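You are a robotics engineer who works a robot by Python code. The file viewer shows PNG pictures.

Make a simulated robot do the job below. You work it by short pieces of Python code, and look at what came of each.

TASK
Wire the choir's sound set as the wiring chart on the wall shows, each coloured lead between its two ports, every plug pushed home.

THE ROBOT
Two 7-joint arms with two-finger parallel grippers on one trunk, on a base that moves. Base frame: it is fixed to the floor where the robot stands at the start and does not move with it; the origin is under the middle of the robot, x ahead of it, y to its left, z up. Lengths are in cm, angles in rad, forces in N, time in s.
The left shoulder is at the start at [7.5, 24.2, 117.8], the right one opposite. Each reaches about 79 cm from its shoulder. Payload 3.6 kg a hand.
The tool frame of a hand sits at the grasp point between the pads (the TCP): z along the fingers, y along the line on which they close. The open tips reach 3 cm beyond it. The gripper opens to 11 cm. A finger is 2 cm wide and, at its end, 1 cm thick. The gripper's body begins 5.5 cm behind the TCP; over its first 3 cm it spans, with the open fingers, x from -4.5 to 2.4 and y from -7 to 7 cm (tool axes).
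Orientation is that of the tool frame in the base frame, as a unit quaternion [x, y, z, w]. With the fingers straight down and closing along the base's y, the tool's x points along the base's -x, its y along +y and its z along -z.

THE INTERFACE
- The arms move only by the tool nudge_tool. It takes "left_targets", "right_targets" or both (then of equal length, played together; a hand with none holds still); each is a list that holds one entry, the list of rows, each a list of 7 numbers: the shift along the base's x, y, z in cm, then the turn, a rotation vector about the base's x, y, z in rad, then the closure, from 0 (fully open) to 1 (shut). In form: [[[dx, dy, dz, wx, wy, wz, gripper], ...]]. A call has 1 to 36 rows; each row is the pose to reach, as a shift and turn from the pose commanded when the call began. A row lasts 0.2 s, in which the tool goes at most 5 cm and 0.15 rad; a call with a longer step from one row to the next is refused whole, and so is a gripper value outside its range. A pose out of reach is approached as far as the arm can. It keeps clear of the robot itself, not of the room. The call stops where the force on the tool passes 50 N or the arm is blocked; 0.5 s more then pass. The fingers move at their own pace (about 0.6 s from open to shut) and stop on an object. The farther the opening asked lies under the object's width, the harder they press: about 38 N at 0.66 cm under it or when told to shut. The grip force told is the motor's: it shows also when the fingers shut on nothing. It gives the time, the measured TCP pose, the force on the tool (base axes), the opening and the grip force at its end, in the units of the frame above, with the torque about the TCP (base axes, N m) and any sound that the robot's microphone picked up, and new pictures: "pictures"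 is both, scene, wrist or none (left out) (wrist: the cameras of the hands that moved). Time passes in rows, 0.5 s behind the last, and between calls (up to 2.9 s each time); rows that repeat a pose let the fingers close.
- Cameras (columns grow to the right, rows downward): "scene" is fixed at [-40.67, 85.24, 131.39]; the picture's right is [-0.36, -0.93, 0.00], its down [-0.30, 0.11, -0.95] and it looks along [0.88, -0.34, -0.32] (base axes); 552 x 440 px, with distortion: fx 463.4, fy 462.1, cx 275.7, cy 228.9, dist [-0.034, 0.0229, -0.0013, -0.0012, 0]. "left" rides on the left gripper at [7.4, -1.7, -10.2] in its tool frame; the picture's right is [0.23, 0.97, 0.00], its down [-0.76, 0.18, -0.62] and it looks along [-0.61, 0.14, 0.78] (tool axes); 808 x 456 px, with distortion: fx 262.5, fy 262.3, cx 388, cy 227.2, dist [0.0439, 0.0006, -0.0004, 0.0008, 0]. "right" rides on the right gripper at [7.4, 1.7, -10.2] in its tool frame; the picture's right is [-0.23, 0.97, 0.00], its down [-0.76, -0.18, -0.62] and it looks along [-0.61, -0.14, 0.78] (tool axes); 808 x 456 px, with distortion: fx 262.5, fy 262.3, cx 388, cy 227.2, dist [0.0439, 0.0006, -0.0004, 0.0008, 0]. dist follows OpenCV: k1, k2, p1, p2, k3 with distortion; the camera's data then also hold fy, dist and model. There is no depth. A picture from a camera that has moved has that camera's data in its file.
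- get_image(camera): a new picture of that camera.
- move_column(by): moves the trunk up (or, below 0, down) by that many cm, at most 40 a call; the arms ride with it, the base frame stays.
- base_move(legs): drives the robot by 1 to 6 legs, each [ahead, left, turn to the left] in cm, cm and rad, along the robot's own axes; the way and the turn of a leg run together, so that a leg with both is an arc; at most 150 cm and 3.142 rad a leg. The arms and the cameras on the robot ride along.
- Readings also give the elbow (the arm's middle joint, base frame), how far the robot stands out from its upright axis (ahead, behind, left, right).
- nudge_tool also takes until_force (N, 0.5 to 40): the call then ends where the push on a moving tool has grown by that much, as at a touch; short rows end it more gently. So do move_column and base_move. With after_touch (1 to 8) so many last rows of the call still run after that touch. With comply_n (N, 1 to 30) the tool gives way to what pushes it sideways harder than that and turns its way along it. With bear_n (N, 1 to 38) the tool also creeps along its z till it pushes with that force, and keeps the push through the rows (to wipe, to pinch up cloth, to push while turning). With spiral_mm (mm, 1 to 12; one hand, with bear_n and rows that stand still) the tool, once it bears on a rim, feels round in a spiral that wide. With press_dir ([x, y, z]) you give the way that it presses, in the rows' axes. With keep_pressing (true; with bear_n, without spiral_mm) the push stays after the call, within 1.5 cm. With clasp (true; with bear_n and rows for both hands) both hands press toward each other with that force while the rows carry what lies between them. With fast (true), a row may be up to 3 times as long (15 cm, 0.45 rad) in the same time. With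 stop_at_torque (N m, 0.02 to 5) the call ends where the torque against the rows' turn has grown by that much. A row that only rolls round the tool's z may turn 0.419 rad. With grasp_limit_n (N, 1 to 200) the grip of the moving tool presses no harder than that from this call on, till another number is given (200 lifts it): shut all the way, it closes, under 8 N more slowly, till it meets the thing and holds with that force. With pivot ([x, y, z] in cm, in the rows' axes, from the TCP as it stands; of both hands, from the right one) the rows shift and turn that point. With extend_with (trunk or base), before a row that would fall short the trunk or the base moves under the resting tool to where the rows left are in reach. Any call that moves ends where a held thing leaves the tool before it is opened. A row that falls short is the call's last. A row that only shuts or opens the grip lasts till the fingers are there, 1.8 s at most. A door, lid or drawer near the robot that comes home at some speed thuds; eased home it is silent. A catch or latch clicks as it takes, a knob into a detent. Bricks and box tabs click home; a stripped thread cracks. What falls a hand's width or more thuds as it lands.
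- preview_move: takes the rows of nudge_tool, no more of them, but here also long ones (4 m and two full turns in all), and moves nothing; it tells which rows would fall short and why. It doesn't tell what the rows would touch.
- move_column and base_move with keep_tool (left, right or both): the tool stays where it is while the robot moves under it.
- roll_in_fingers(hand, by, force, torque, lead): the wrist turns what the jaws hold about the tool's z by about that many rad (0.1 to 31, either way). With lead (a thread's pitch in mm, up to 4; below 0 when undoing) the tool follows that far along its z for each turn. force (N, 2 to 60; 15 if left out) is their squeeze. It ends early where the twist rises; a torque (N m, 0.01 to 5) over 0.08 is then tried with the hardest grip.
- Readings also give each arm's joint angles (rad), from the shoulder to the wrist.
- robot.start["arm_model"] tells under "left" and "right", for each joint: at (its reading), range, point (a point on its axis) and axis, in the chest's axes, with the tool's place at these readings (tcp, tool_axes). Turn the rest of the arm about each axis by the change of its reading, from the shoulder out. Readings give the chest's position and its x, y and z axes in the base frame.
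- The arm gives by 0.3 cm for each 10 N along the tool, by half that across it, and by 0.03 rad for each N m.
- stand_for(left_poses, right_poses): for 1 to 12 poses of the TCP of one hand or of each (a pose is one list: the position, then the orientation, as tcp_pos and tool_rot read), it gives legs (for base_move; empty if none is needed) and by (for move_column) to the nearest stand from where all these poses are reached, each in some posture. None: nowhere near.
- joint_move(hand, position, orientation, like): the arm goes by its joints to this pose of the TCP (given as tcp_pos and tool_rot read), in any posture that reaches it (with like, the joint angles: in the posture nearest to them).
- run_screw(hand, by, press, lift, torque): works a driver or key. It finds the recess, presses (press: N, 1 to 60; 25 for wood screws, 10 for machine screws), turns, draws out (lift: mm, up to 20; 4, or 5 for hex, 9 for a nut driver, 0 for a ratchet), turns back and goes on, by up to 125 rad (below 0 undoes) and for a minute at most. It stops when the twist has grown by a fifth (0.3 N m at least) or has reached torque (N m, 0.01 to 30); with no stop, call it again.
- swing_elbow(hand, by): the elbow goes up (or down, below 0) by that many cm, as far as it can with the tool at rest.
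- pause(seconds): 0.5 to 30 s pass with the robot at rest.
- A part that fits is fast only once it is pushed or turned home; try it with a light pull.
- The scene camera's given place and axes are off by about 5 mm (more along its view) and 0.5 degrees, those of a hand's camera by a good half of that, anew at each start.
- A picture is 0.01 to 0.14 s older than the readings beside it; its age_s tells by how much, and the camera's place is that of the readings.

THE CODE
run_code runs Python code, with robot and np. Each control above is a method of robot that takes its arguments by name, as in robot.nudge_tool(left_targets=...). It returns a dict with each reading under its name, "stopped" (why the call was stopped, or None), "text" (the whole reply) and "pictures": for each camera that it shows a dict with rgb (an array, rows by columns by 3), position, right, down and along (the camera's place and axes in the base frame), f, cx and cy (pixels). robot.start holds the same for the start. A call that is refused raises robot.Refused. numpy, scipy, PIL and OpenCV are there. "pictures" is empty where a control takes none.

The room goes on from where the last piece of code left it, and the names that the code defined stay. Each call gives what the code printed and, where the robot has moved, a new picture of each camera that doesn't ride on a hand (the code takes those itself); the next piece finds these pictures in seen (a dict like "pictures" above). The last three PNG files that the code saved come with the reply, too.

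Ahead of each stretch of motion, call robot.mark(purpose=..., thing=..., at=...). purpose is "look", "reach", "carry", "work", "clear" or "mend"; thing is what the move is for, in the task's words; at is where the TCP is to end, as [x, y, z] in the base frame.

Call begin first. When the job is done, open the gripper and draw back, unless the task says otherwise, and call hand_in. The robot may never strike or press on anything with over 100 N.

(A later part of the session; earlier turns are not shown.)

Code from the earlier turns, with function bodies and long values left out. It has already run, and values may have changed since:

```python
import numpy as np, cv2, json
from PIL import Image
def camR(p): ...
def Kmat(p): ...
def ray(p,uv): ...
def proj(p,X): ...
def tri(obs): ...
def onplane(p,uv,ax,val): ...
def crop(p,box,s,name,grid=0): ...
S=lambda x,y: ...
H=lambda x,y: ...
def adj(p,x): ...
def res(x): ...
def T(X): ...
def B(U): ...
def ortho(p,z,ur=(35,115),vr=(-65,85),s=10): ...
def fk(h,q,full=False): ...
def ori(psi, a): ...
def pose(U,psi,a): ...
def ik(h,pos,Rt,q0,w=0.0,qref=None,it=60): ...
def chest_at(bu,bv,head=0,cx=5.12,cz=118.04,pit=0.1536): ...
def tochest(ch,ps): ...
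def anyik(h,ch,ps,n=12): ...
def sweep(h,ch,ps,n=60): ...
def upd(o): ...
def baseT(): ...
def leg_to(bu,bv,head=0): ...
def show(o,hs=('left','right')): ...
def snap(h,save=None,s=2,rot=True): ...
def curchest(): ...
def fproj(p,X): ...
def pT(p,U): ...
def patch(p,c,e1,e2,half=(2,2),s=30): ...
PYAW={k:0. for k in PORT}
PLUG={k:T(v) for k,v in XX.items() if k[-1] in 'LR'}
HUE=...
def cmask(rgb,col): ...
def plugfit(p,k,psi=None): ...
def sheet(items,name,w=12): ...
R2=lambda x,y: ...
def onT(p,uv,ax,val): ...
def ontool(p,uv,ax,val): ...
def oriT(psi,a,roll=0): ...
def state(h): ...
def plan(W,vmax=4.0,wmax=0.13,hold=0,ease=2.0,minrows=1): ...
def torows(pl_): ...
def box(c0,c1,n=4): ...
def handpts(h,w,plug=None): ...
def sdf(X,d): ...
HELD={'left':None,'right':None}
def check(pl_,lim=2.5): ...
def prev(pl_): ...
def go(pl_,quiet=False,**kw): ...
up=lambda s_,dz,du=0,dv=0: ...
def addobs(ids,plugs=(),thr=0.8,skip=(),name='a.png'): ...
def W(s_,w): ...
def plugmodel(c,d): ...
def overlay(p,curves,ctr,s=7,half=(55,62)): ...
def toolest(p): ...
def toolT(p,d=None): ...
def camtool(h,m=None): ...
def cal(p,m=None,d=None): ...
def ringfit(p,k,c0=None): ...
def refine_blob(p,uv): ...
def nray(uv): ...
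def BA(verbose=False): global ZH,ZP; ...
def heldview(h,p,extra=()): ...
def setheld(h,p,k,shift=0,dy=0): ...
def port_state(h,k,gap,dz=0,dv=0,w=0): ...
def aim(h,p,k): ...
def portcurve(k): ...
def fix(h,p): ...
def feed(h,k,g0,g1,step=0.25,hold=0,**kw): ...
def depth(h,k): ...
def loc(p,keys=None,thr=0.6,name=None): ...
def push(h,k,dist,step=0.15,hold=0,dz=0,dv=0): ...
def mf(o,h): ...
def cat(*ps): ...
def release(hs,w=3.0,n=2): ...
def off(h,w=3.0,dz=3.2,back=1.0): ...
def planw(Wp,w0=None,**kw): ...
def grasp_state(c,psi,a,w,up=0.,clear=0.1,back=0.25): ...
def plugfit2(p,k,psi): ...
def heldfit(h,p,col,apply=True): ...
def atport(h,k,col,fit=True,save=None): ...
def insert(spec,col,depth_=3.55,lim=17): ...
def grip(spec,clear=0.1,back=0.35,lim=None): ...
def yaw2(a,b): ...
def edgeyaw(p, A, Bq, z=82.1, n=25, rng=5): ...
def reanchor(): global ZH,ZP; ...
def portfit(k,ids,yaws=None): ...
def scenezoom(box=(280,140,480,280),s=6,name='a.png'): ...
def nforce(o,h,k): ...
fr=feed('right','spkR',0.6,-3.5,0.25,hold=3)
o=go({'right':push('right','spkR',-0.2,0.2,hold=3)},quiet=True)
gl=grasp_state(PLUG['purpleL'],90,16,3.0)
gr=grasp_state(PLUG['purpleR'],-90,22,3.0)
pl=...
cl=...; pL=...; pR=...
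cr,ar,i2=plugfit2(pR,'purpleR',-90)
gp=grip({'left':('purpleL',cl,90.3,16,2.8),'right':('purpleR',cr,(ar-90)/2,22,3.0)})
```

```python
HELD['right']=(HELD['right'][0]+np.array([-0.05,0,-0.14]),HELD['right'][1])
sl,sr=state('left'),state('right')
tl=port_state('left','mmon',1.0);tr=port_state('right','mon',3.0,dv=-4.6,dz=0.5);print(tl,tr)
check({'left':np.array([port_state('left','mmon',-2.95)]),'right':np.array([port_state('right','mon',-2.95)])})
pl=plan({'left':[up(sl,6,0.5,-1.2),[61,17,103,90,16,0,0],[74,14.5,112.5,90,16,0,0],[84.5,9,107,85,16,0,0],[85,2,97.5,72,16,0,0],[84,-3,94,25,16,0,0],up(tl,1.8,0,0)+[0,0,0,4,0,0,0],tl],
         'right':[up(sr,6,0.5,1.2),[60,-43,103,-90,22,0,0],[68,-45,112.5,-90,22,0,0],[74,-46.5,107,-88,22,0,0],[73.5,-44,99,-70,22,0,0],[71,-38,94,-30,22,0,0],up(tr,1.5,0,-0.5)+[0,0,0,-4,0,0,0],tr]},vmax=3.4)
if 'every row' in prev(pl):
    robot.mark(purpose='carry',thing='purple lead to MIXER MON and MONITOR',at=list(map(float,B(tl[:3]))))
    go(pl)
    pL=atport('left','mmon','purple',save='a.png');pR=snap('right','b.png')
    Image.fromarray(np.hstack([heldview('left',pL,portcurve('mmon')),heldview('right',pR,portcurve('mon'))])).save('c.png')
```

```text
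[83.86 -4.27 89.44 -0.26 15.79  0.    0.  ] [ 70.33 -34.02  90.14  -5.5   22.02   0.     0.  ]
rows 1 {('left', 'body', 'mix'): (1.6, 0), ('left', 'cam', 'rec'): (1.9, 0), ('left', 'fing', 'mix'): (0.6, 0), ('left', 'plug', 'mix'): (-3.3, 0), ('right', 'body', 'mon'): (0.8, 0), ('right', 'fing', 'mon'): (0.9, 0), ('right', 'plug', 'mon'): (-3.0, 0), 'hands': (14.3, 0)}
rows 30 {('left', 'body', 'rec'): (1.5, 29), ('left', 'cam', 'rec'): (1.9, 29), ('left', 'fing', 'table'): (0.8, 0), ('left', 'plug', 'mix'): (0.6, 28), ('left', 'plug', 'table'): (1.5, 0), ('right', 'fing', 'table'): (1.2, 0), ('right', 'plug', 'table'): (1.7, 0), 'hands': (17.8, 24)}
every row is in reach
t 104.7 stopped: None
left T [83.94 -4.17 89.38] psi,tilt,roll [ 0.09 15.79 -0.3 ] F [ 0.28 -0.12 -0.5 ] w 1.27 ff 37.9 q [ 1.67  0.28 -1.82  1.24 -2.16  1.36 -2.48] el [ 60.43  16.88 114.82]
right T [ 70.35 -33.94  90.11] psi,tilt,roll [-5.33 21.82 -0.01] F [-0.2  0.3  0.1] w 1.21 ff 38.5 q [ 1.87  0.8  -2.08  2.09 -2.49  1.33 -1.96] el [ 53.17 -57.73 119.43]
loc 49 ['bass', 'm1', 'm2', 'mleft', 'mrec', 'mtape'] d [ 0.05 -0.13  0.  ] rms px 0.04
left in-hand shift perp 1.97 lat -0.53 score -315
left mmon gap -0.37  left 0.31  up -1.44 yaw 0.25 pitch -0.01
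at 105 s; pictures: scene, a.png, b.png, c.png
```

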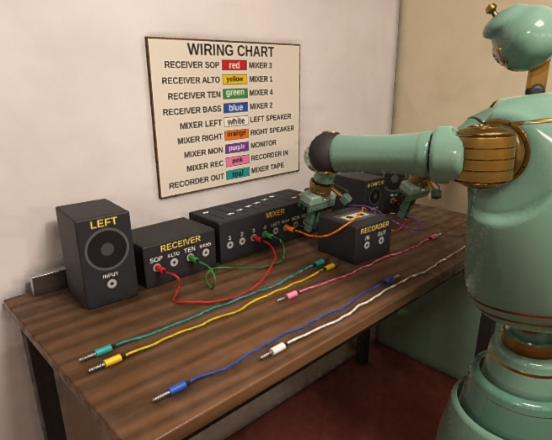

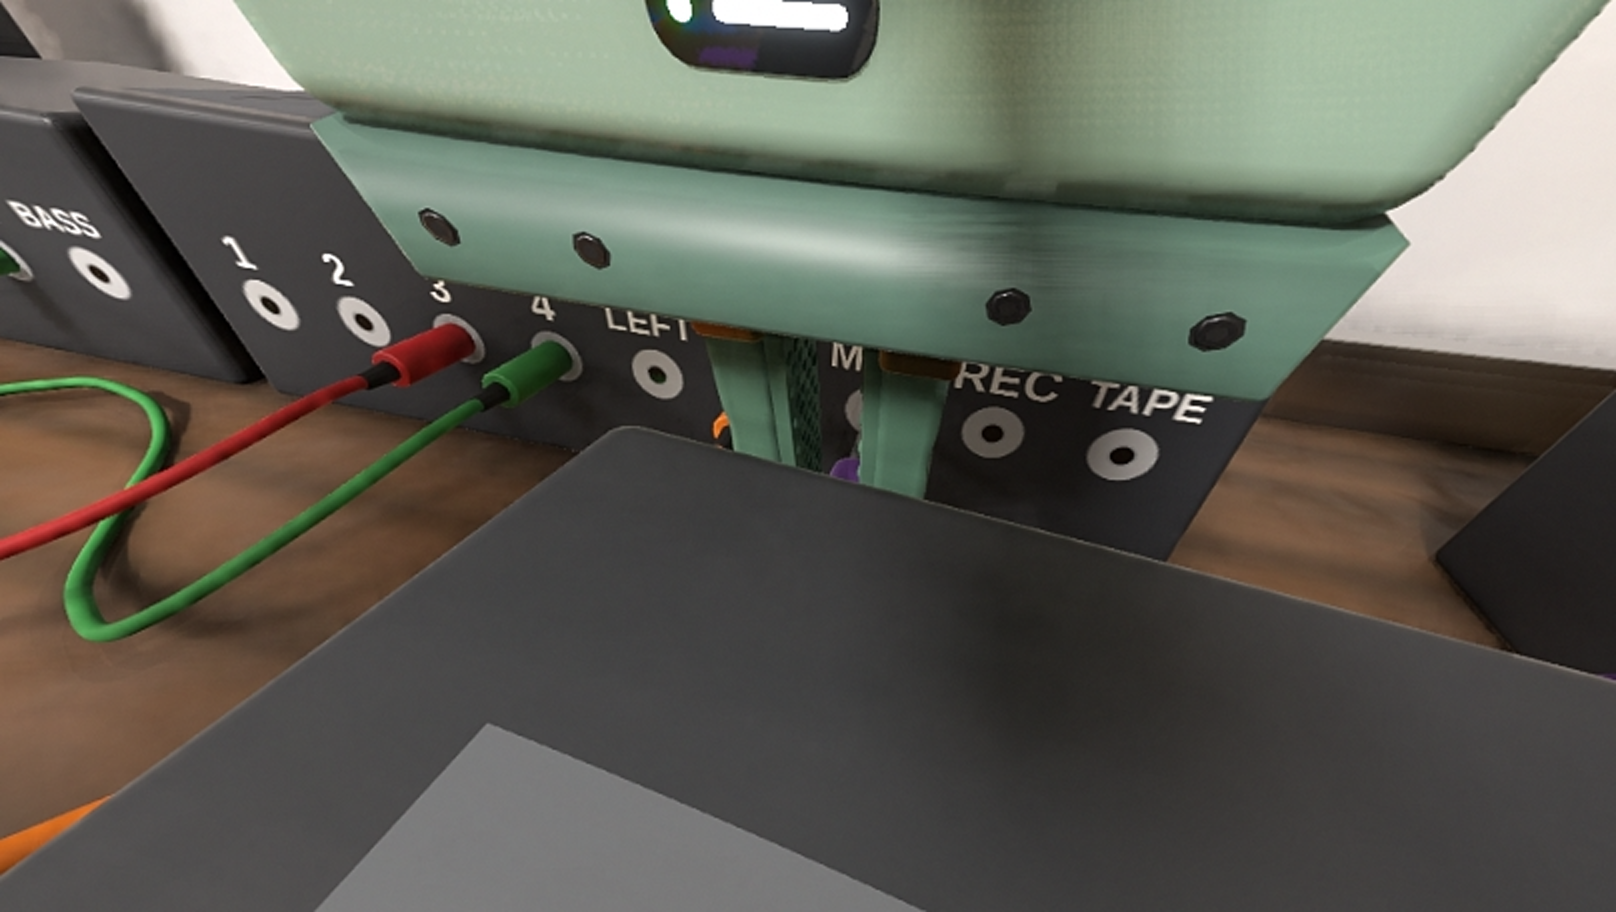

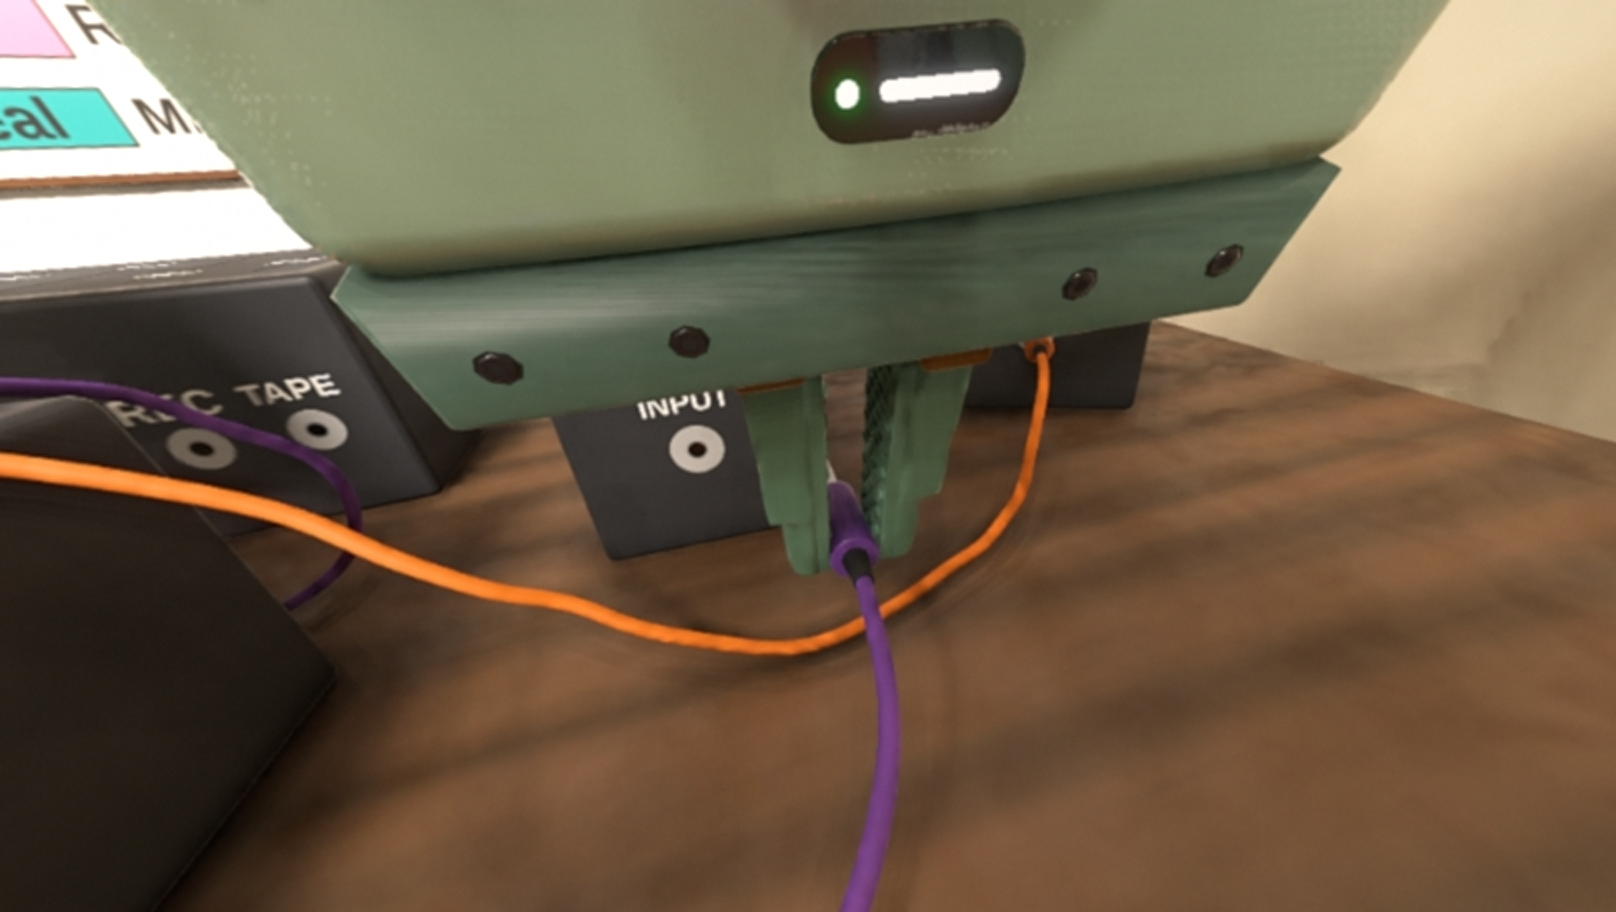

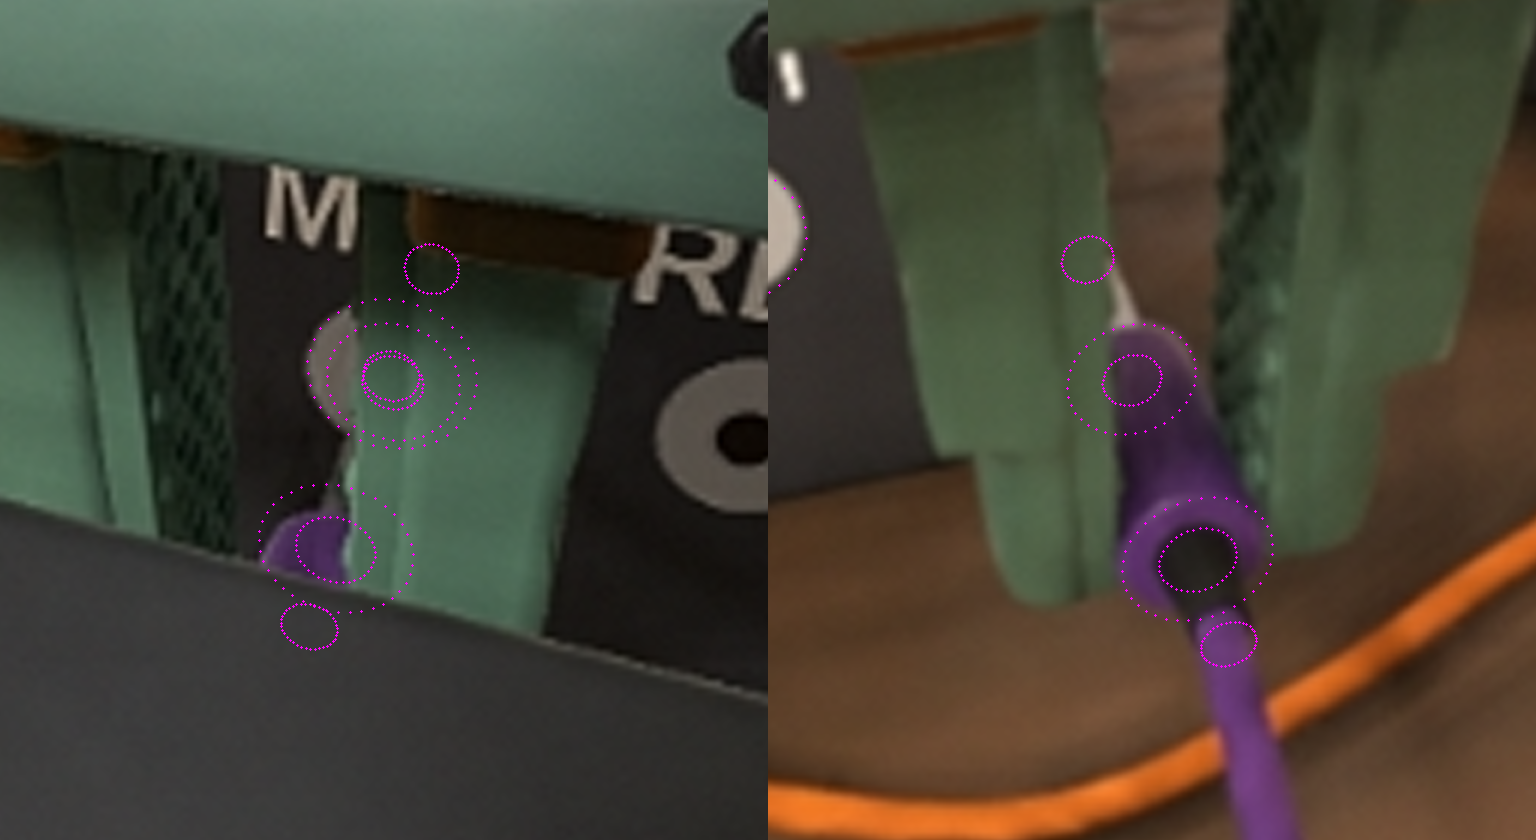

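```python
setheld('left',gp['left'],'purpleL',dy=0)
_hf=heldfit
def heldfit(h,p,col,apply=True):
    old=HELD[h];_hf(h,p,col,apply)
    if np.linalg.norm(HELD[h][0]-old[0])>0.25: HELD[h]=old;print('   fit not taken')
aim('left',pL,'mmon');heldfit('right',pR,'purple')
portfit('mon',[31,3,pR['id']]);loc(pR,['mon']);fix('right',pR);print(edgeyaw(pR,(618,558),(775,526)))
Image.fromarray(heldview('left',pL,portcurve('mmon'))).save('c.png');scenezoom()
```

```text
left (array([-0.51,  0.  ,  2.72]), array([-0.96,  0.  ,  0.27]))
left mmon gap 0.94  left 0.06  up 0.04 yaw 0.25 pitch -0.01
right in-hand shift perp -0.01 lat 0.08 score 5042
mon -5.5 [ 79.59 -30.36  86.96] cost 1.5 [(31, np.float64(1.07)), (3, np.float64(1.129)), (50, np.float64(1.069))]
loc 50 ['mon'] d [-0.03 -0.03 -0.08] rms px 0.07
(-5.1, array([ 80.12, -26.59,  82.1 ]), array([ 79.61, -32.16,  82.1 ]), 0.01)
at 105 s; pictures: c.png, a.png
```

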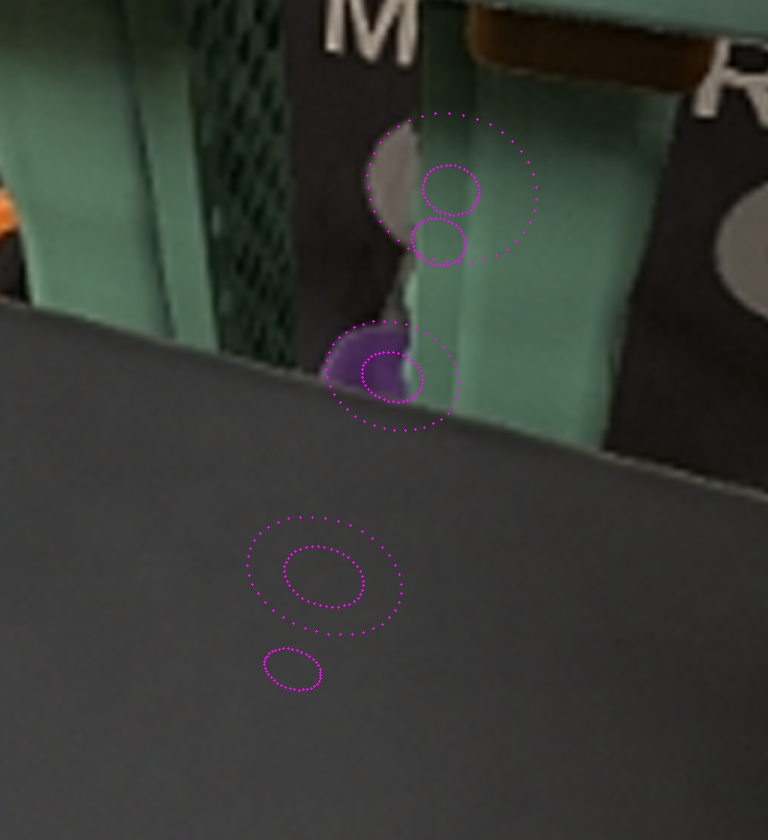

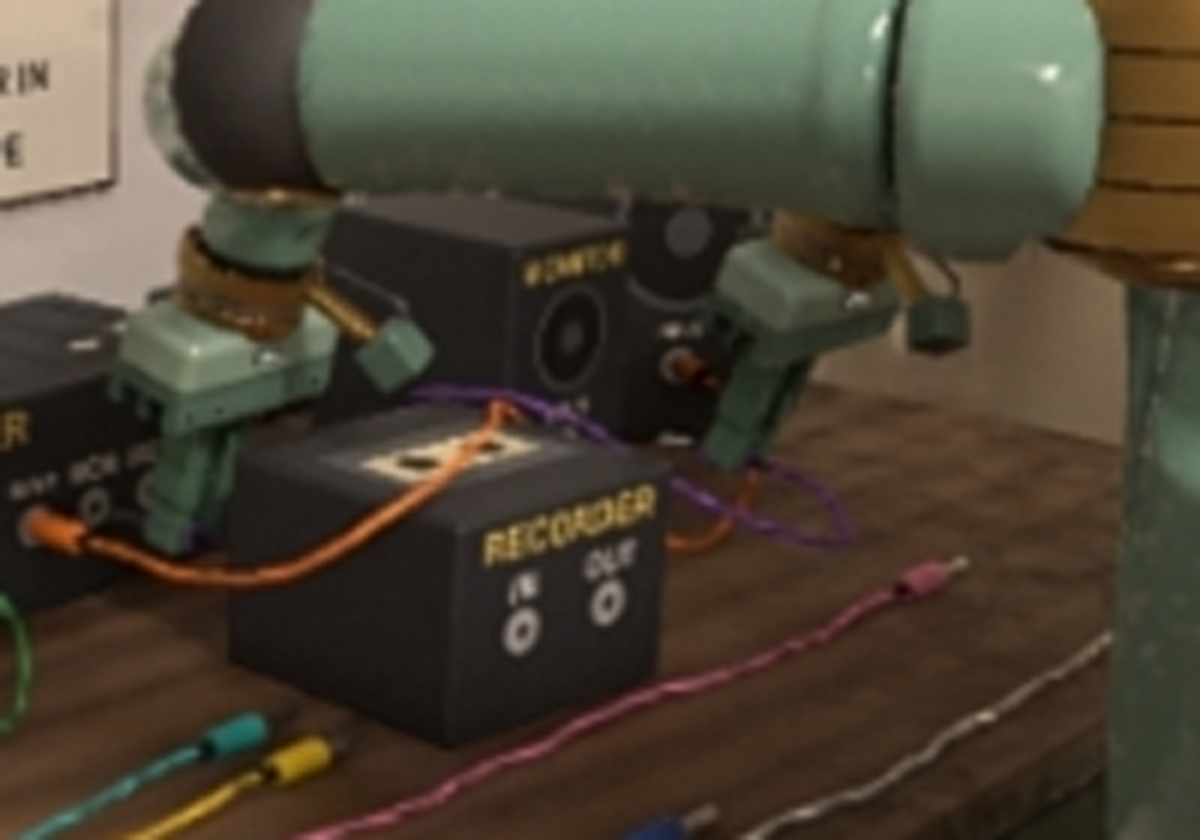

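```python
PYAW['mon']=-5.2
def feed(h,k,g0,g1,step=0.25,hold=0,**kw):
    s0=state(h);a=port_state(h,k,g0,**kw);n=max(1,int(np.ceil(abs(g0-g1)/step)))
    return np.array([(s0+a)/2*[1,1,1,1,1,1,0],a]+[port_state(h,k,g,**kw) for g in np.linspace(g0,g1,n+1)[1:]]+[port_state(h,k,g1,**kw)]*hold)
def pad(Z,n): return np.vstack([Z]+[Z[-1:]]*(n-len(Z)))
fl=feed('left','mmon',0.5,-3.5,0.25,hold=3)
pr=plan({'right':[port_state('right','mon',2.0,dv=-1.0),port_state('right','mon',1.3)]},vmax=0.45,minrows=len(fl)-3)['right']
robot.mark(purpose='work',thing='purple plug into MIXER MON',at=list(map(float,B(fl[-1][:3]))))
o=go({'left':fl,'right':pad(pr,len(fl))},until_force=19);F=-mf(o,'left')[0];print(mf(o,'left'))
pL=atport('left','mmon','purple',fit=False)
if 'snap' in str(o.get('heard')) and o['stopped'] is None:
    o=go({'left':push('left','mmon',-(F+3)/23,0.4,hold=3)},quiet=True);print('pull',mf(o,'left'))
    pL=atport('left','mmon','purple',fit=False)
pR=snap('right','b.png');heldfit('right',pR,'purple',False);aim('right',pR,'mon')
Image.fromarray(np.hstack([heldview('left',pL,portcurve('mmon')),heldview('right',pR,portcurve('mon'))])).save('c.png')
```

```text
t 109.8 stopped: None
left T [87.76 -4.22 89.47] psi,tilt,roll [-0.23 15.29  0.2 ] F [-14.34   3.59  -1.3 ] w 1.27 ff 37.9 q [ 1.65  0.15 -1.8   0.92 -2.07  1.35 -2.69] el [ 60.75  13.25 114.31]
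right T [ 72.38 -29.68  89.61] psi,tilt,roll [-5.59 21.96  0.13] F [0.52 0.21 0.2 ] w 1.21 ff 38.1 q [ 1.83  0.65 -2.04  1.97 -2.45  1.34 -1.93] el [ 55.83 -54.14 118.74]
heard snap
[-14.14   3.84   0.29]
loc 52 ['m1', 'm2', 'mleft', 'mrec', 'mtape'] d [ 0.07 -0.09 -0.01] rms px 0.04
left mmon gap -2.95  left 0.00  up -0.00 yaw 0.08 pitch -0.50
pull [ 3.87  1.84 -1.06]
loc 53 ['m1', 'm2', 'mleft', 'mrec', 'mtape'] d [ 0.09 -0.09  0.02] rms px 0.04
left mmon gap -2.95  left 0.01  up -0.02 yaw -0.04 pitch 0.38
right in-hand shift perp 0.02 lat 0.03 score 4976
right mon gap 1.12  left 0.06  up 0.13 yaw -0.35 pitch -0.18
at 111 s; pictures: scene, b.png, c.png
```

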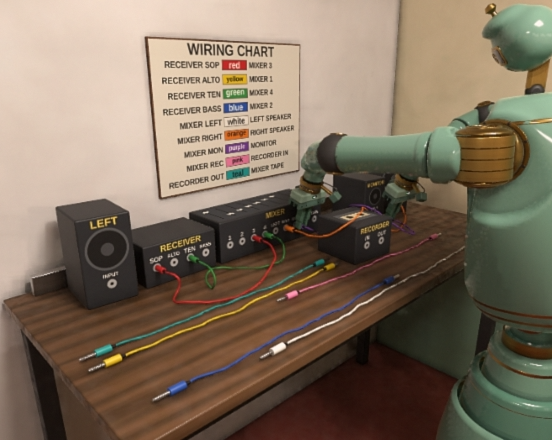

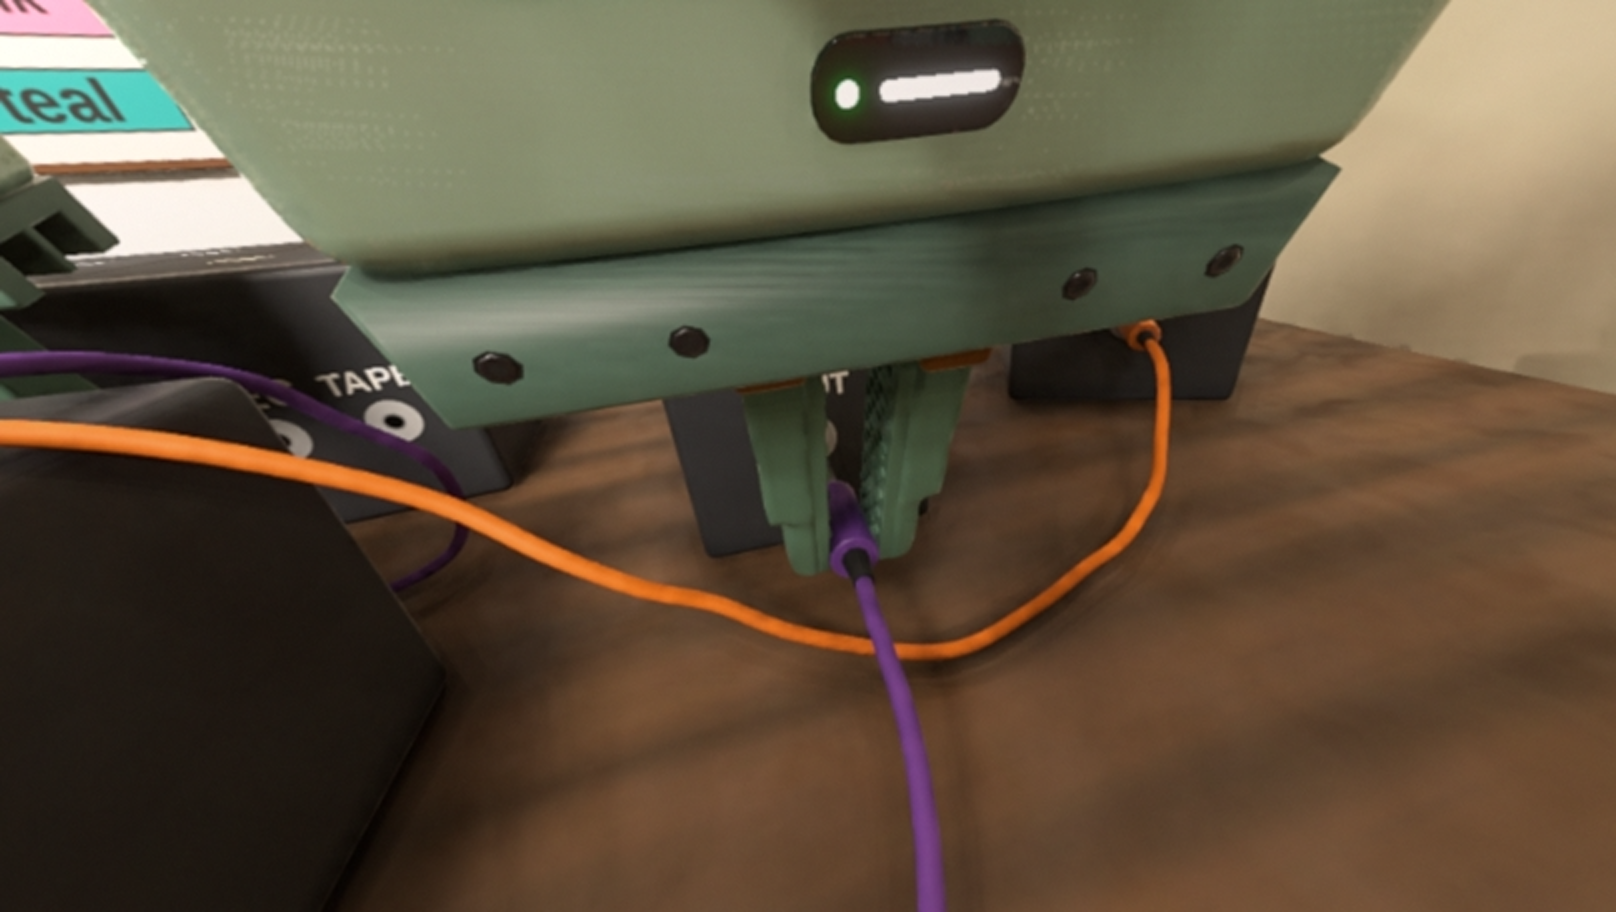

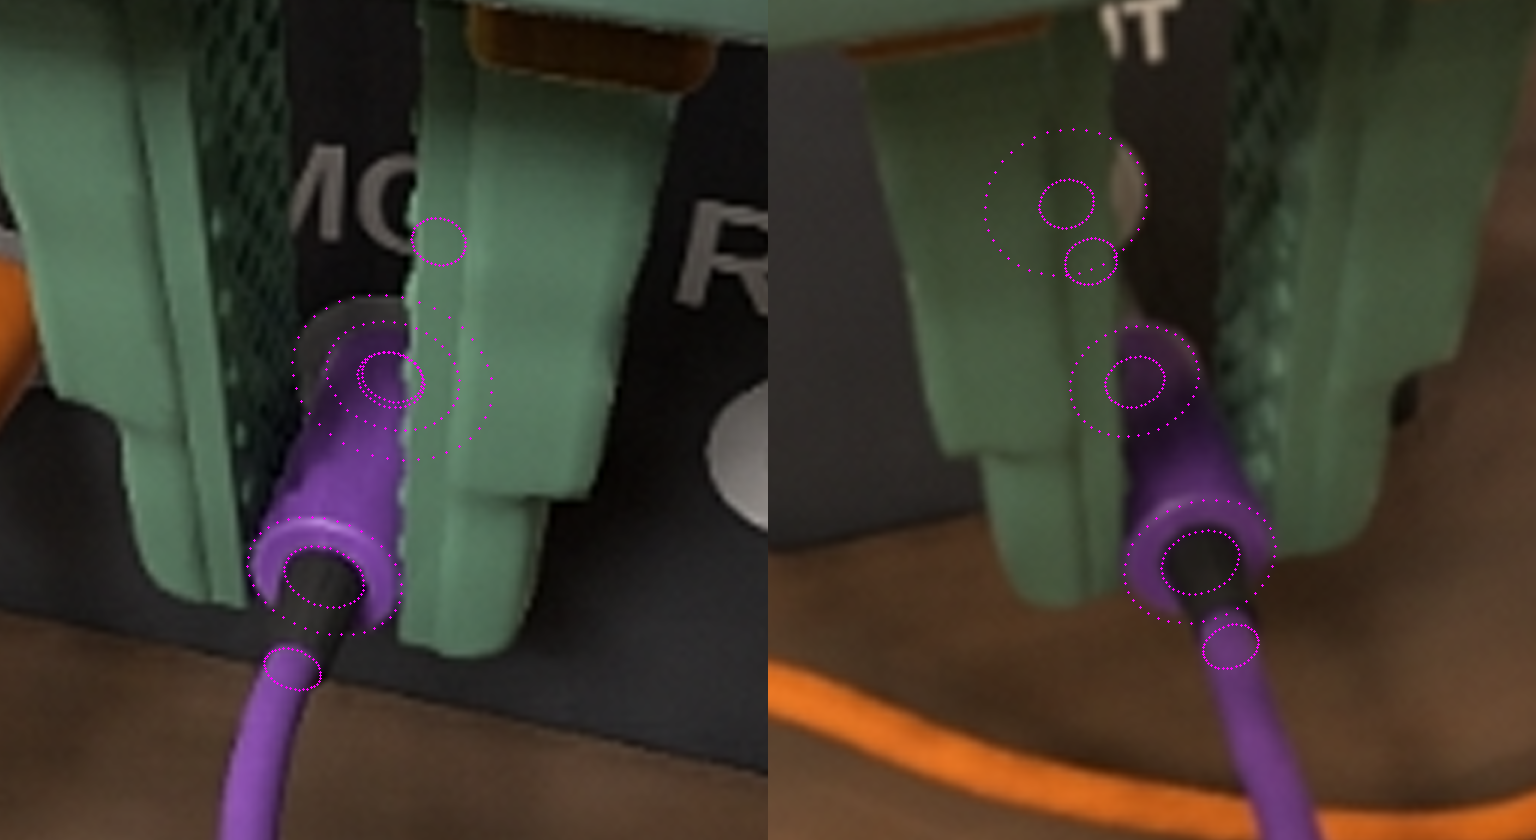

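```python
fix('right',pR)
fr=feed('right','mon',0.6,-3.4,0.25,hold=3)
robot.mark(purpose='work',thing='purple plug into MONITOR',at=list(map(float,B(fr[-1][:3]))))
o=go({'right':fr},until_force=16);print(nforce(o,'right','mon'))
pR=snap('right','b.png');aim('right',pR,'mon');heldfit('right',pR,'purple',False)
Image.fromarray(heldview('right',pR,portcurve('mon'))).save('c.png')
```

```text
t 115.3 stopped: None
right T [ 76.67 -30.    89.68] psi,tilt,roll [-5.03 21.54 -0.38] F [-9.26 -0.3   2.  ] w 1.21 ff 38.3 q [ 1.81  0.6  -2.01  1.79 -2.35  1.29 -2.06] el [ 56.85 -52.43 118.46]
heard snap
[ 8.94 -0.5   0.73]
right mon gap -2.89  left -0.03  up -0.01 yaw 0.10 pitch -0.45
right in-hand shift perp -0.02 lat 0.02 score 4114
at 115 s; pictures: scene, b.png, c.png
```

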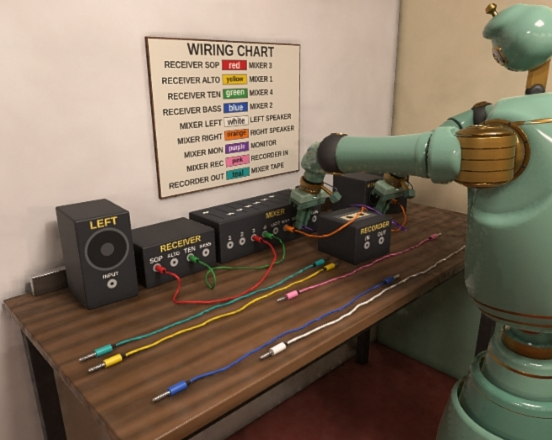

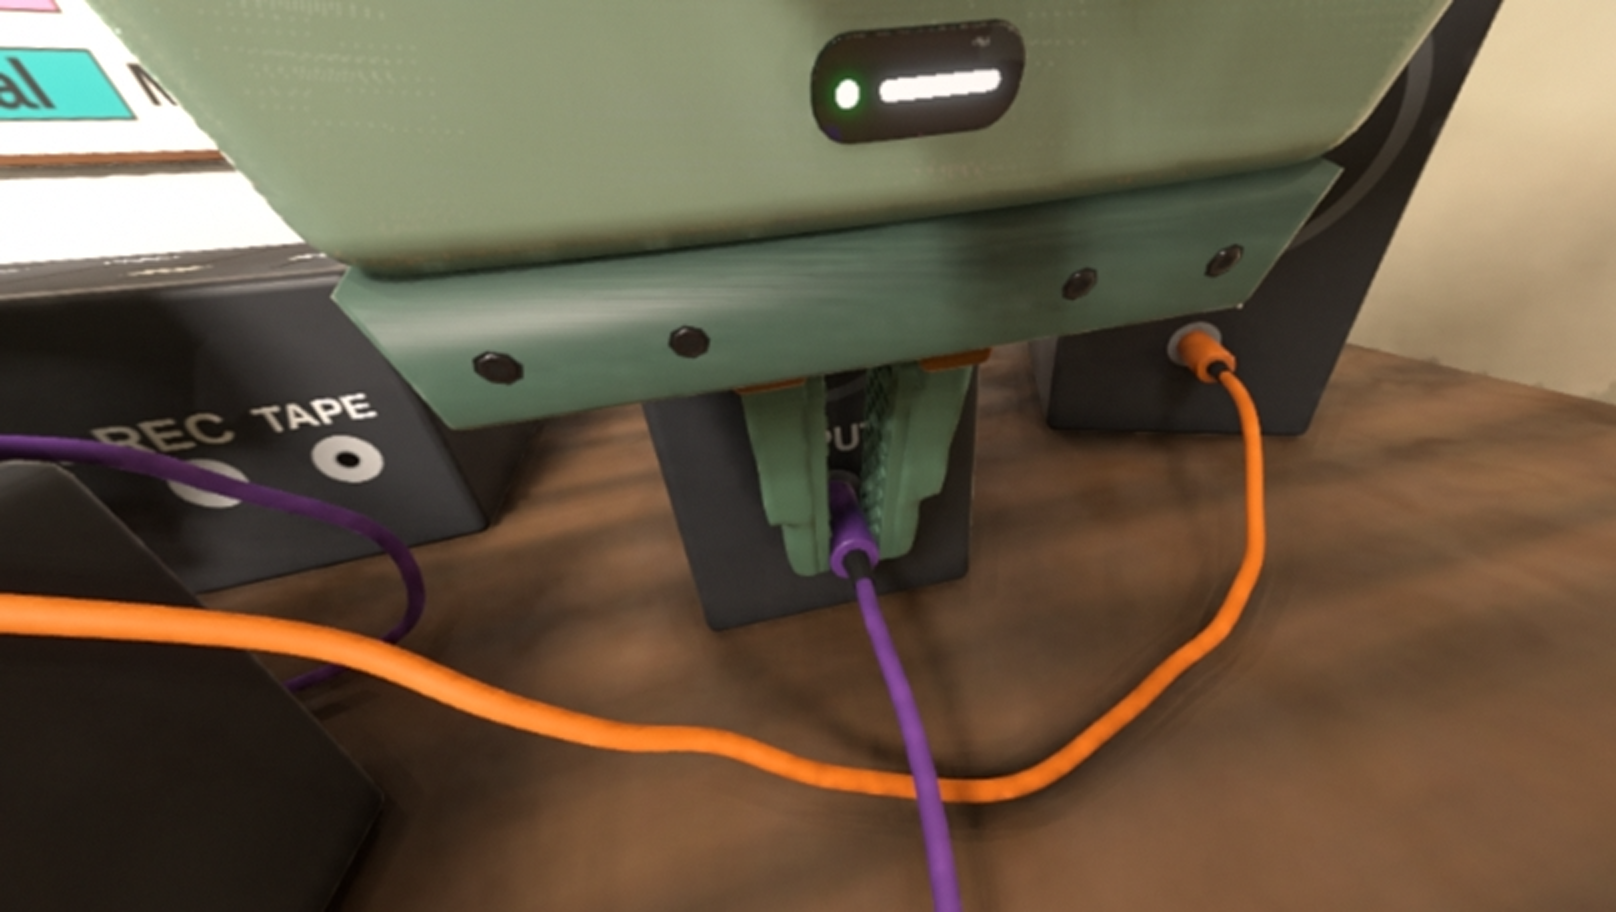

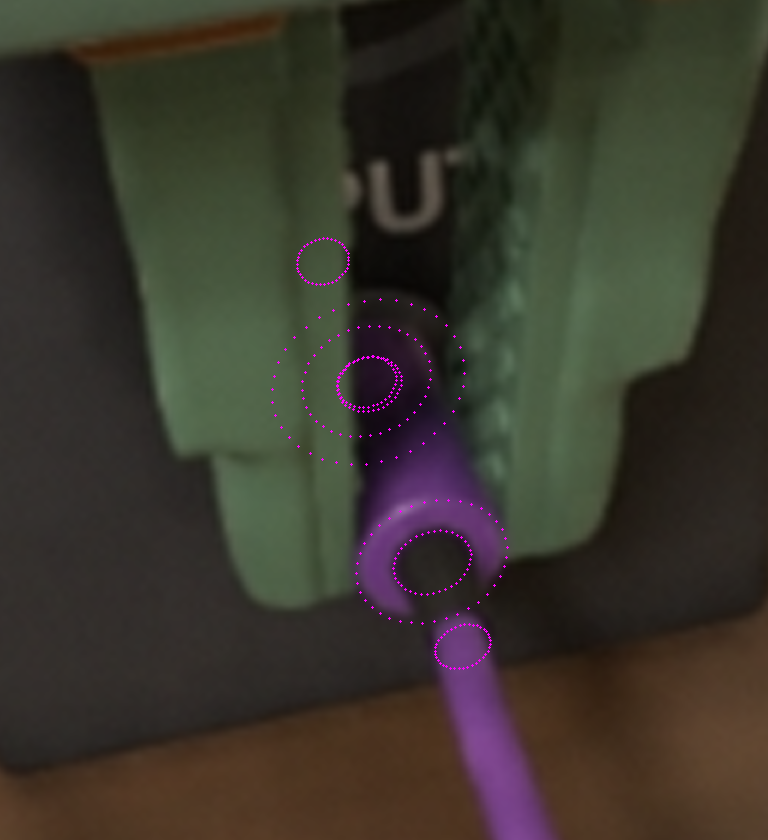

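```python
o=go({'right':push('right','mon',-0.48,0.25,hold=3)},quiet=True);print('pull',nforce(o,'right','mon'))
pR=snap('right');aim('right',pR,'mon')
HELD['left']=HELD['right']=None
gl=grasp_state(PLUG['pinkL'],86,16,3.0);gr=grasp_state(PLUG['pinkR'],-92,14,3.0)
pl=cat(release(['left','right']),planw({'left':[off('left',dz=5.5),[82,3,102,20,16,0,3],[68,21,97,70,16,0,3],up(gl,5)],'right':[off('right',back=2.5,dz=4),[70,-33,99,-25,20,0,3],[62,-35,96,-75,15,0,3],up(gr,6)]},{'left':3,'right':3}))
if 'every row' in prev(pl):
    robot.mark(purpose='reach',thing='pink lead, both plugs',at=list(map(float,B(gl[:3]))))
    go(pl);pL=snap('left','a.png');pR=snap('right','b.png');loc(pL);loc(pR)
    cl,al,i1=plugfit2(pL,'pinkL',86);cr,ar,i2=plugfit2(pR,'pinkR',-92)
    Image.fromarray(np.hstack([i1,i2])).save('c.png')
```

```text
pull [-1.13  0.07 -0.69]
right mon gap -2.89  left -0.03  up -0.06 yaw 0.07 pitch 0.22
rows 19 {('left', 'body', 'mix'): (1.5, 0), ('left', 'cam', 'rec'): (1.6, 1), ('left', 'fing', 'mix'): (0.7, 1), ('right', 'body', 'mon'): (0.9, 1), ('right', 'fing', 'mon'): (0.9, 0), 'hands': (14.3, 2)}
every row is in reach
t 122.5 stopped: None
left T [63.18 24.12 90.41] psi,tilt,roll [85.56 15.64 -0.09] F [ 0.18 -0.08  0.5 ] w 3.08 ff 0.2 q [ 1.8   1.19 -1.97  2.09 -2.45  1.78 -1.25] el [ 44.    38.95 117.67]
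right T [ 60.15 -34.45  91.41] psi,tilt,roll [-91.78  14.34   0.2 ] F [ 0.26 -0.66 -0.1 ] w 3.02 ff 0.1 q [ 1.77  0.77 -1.91  2.2  -2.36  1.89 -0.69] el [ 53.94 -56.93 117.96]
loc 57 ['alto'] d [ 0.02 -0.01  0.01] rms px 0.02
no rings
pinkL was [63.46 25.26] now [63.54 25.25] psi 87.1 score 6068
pinkR was [ 60.33 -35.52] now [ 60.34 -35.21] psi -92.9 score 5891
at 122 s; pictures: scene, a.png, b.png, c.png
```

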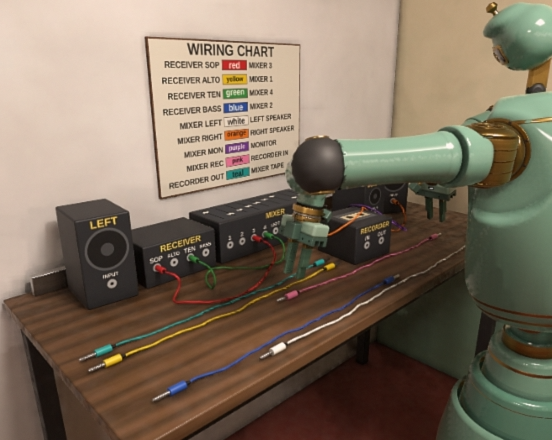

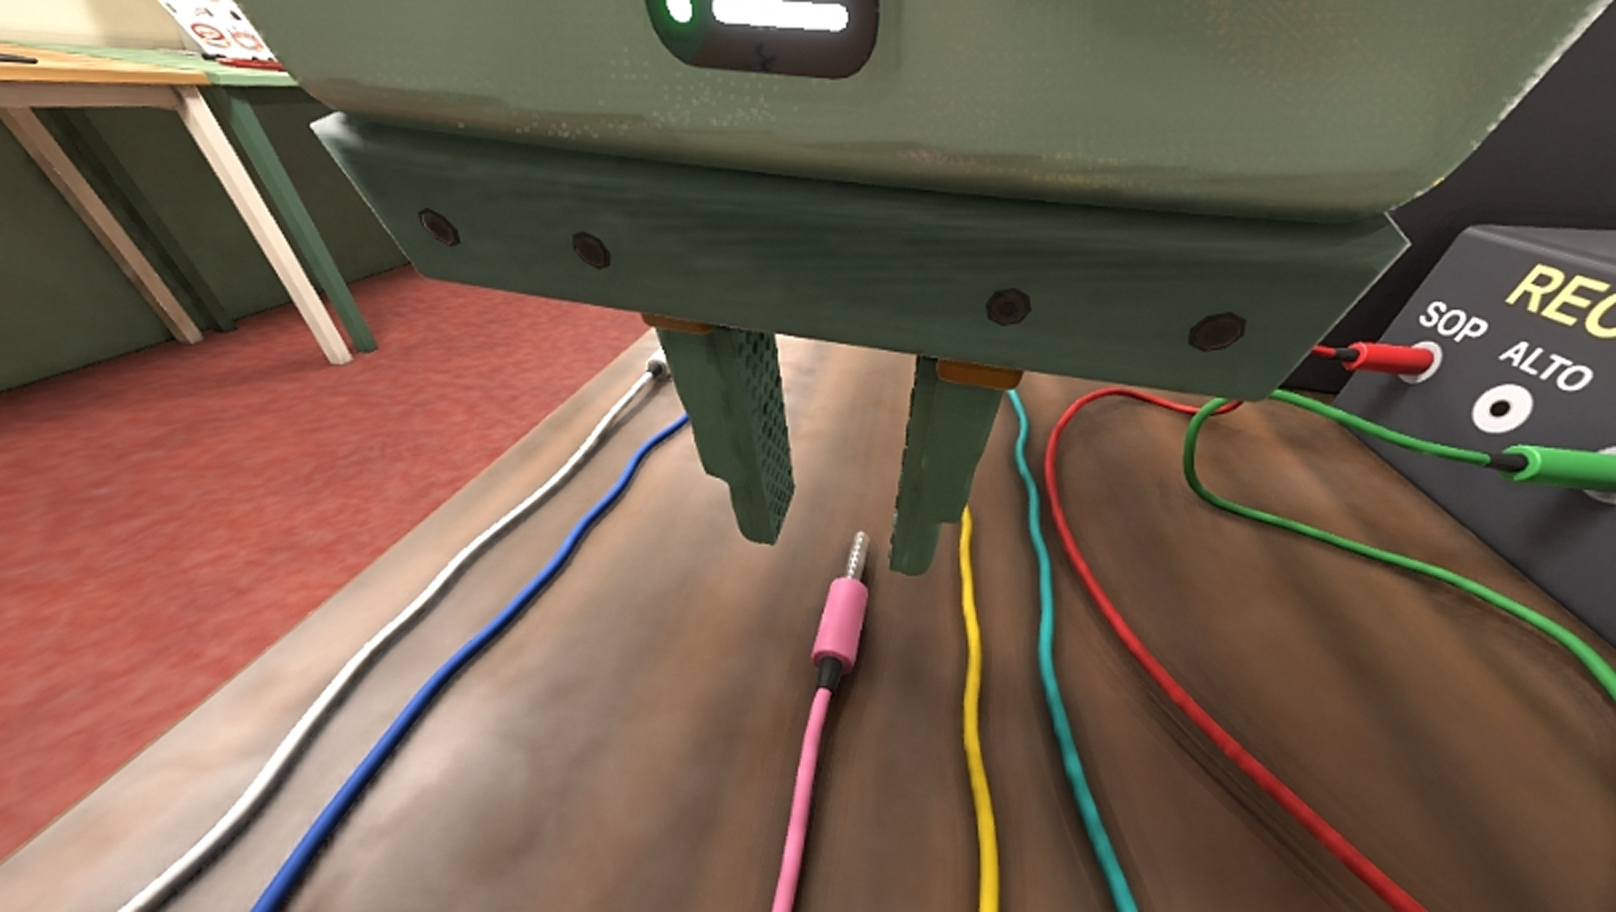

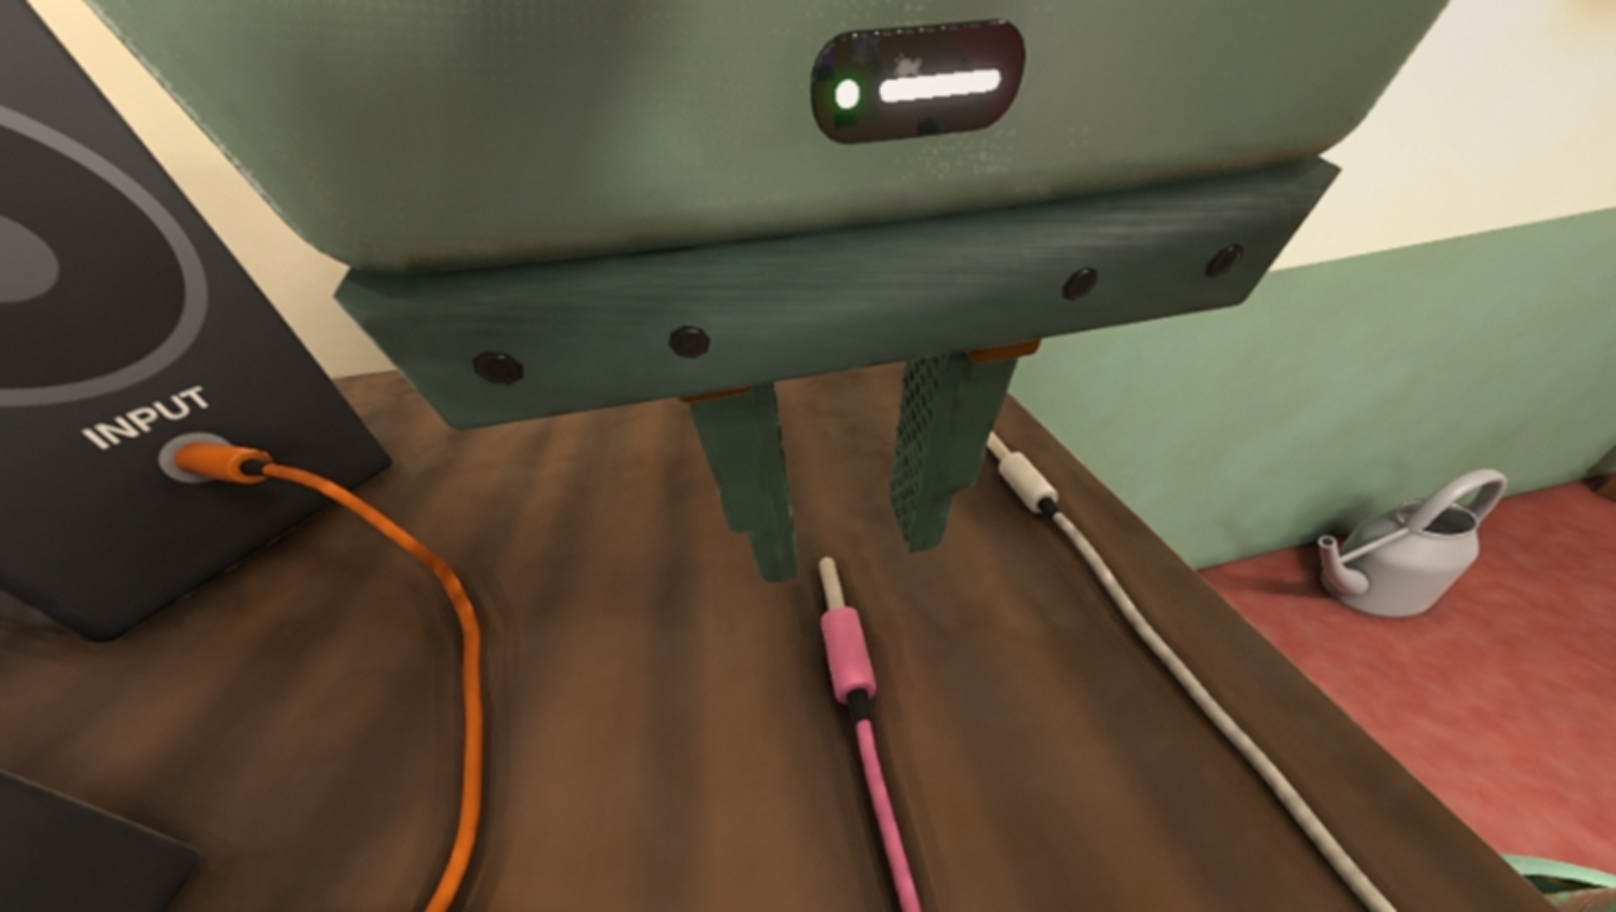

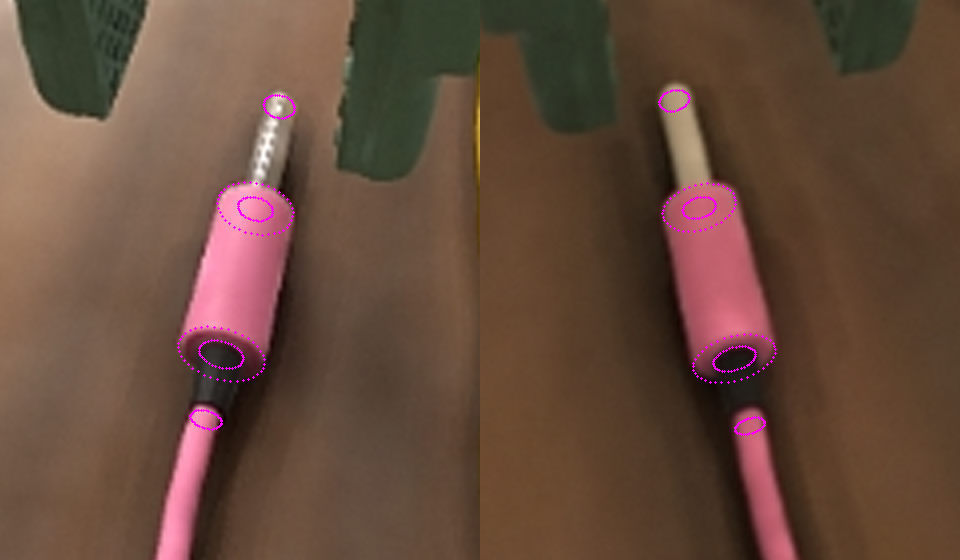

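```python
fix('left',pL);fix('right',pR)
gp=grip({'left':('pinkL',cl,87,16,3.0),'right':('pinkR',cr,-92.6,14,3.0)})
PYAW['recin']=PYAW['recout']=-5.4
sl,sr=state('left'),state('right')
tl=port_state('left','mrec',1.0);tr=port_state('right','recin',1.5);print(tl,tr)
check({'left':np.array([port_state('left','mrec',-2.95)]),'right':np.array([port_state('right','recin',-2.95)])})
pl=plan({'left':[up(sl,6,0.5,-1.2),[66,21,101,87,16,0,0],[72,16,112,82,16,0,0],[82.5,2,110,62,16,0,0],[84.5,-6.5,100,42,16,0,0],[84,-8.5,94,14,16,0,0],tl],
         'right':[up(sr,6,-0.3,1.2),[60,-30,101,-88,14,0,0],[60,-24,112,-76,14,0,0],[57,-10,108,-50,14,0,0],[55.5,-5,99,-25,14,0,0],up(tr,3.5,-1,0)+[0,0,0,-6,0,0,0],tr]},vmax=3.4)
prev(pl)
```

```text
rows 11 {('left', 'fing', 'table'): (0.1, 10), ('right', 'fing', 'table'): (0.1, 6), 'hands': (31.7, 3)}
every row is in reach
t 125.0 stopped: None
left T [63.52 24.17 85.25] psi,tilt,roll [87.29 16.01 -0.06] F [0.46 1.33 1.  ] w 1.22 ff 38.0 q [ 1.66  1.13 -1.97  2.   -2.48  1.66 -1.14] el [ 45.57  38.14 115.76]
right T [ 60.5  -34.32  85.19] psi,tilt,roll [-92.68  13.7    0.02] F [ 0.48 -1.18 -0.5 ] w 1.25 ff 38.0 q [ 1.62  0.73 -1.95  2.1  -2.44  1.77 -0.63] el [ 54.26 -56.05 114.16]
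no rings
left (array([-0.4 ,  0.  ,  2.82]), array([-0.96,  0.  ,  0.28]))
left in-hand shift perp 0.03 lat -0.00 score 7293
no rings
right (array([-0.25, -0.09,  2.65]), array([-0.97,  0.  ,  0.24]))
right in-hand shift perp 0.15 lat 0.02 score 7124
[83.91 -8.57 89.57 -0.26 15.97  0.    0.  ] [57.43 -4.28 89.48 -5.4  13.71  0.    0.  ]
rows 1 {('left', 'body', 'mix'): (1.7, 0), ('left', 'cam', 'rec'): (2.0, 0), ('left', 'fing', 'mix'): (0.5, 0), ('left', 'plug', 'mix'): (-3.3, 0), ('right', 'fing', 'rec'): (0.7, 0), ('right', 'plug', 'rec'): (-2.9, 0), 'hands': (10.5, 0)}
rows 26 {('left', 'body', 'rec'): (1.6, 25), ('left', 'cam', 'rec'): (2.0, 25), ('left', 'fing', 'table'): (1.0, 0), ('left', 'plug', 'mix'): (0.6, 24), ('left', 'plug', 'table'): (1.5, 0), ('right', 'fing', 'table'): (0.9, 0), ('right', 'plug', 'rec'): (1.5, 25), ('right', 'plug', 'table'): (1.5, 0), 'hands': (11.0, 25)}
every row is in reach
at 125 s; pictures: scene, a.png
```

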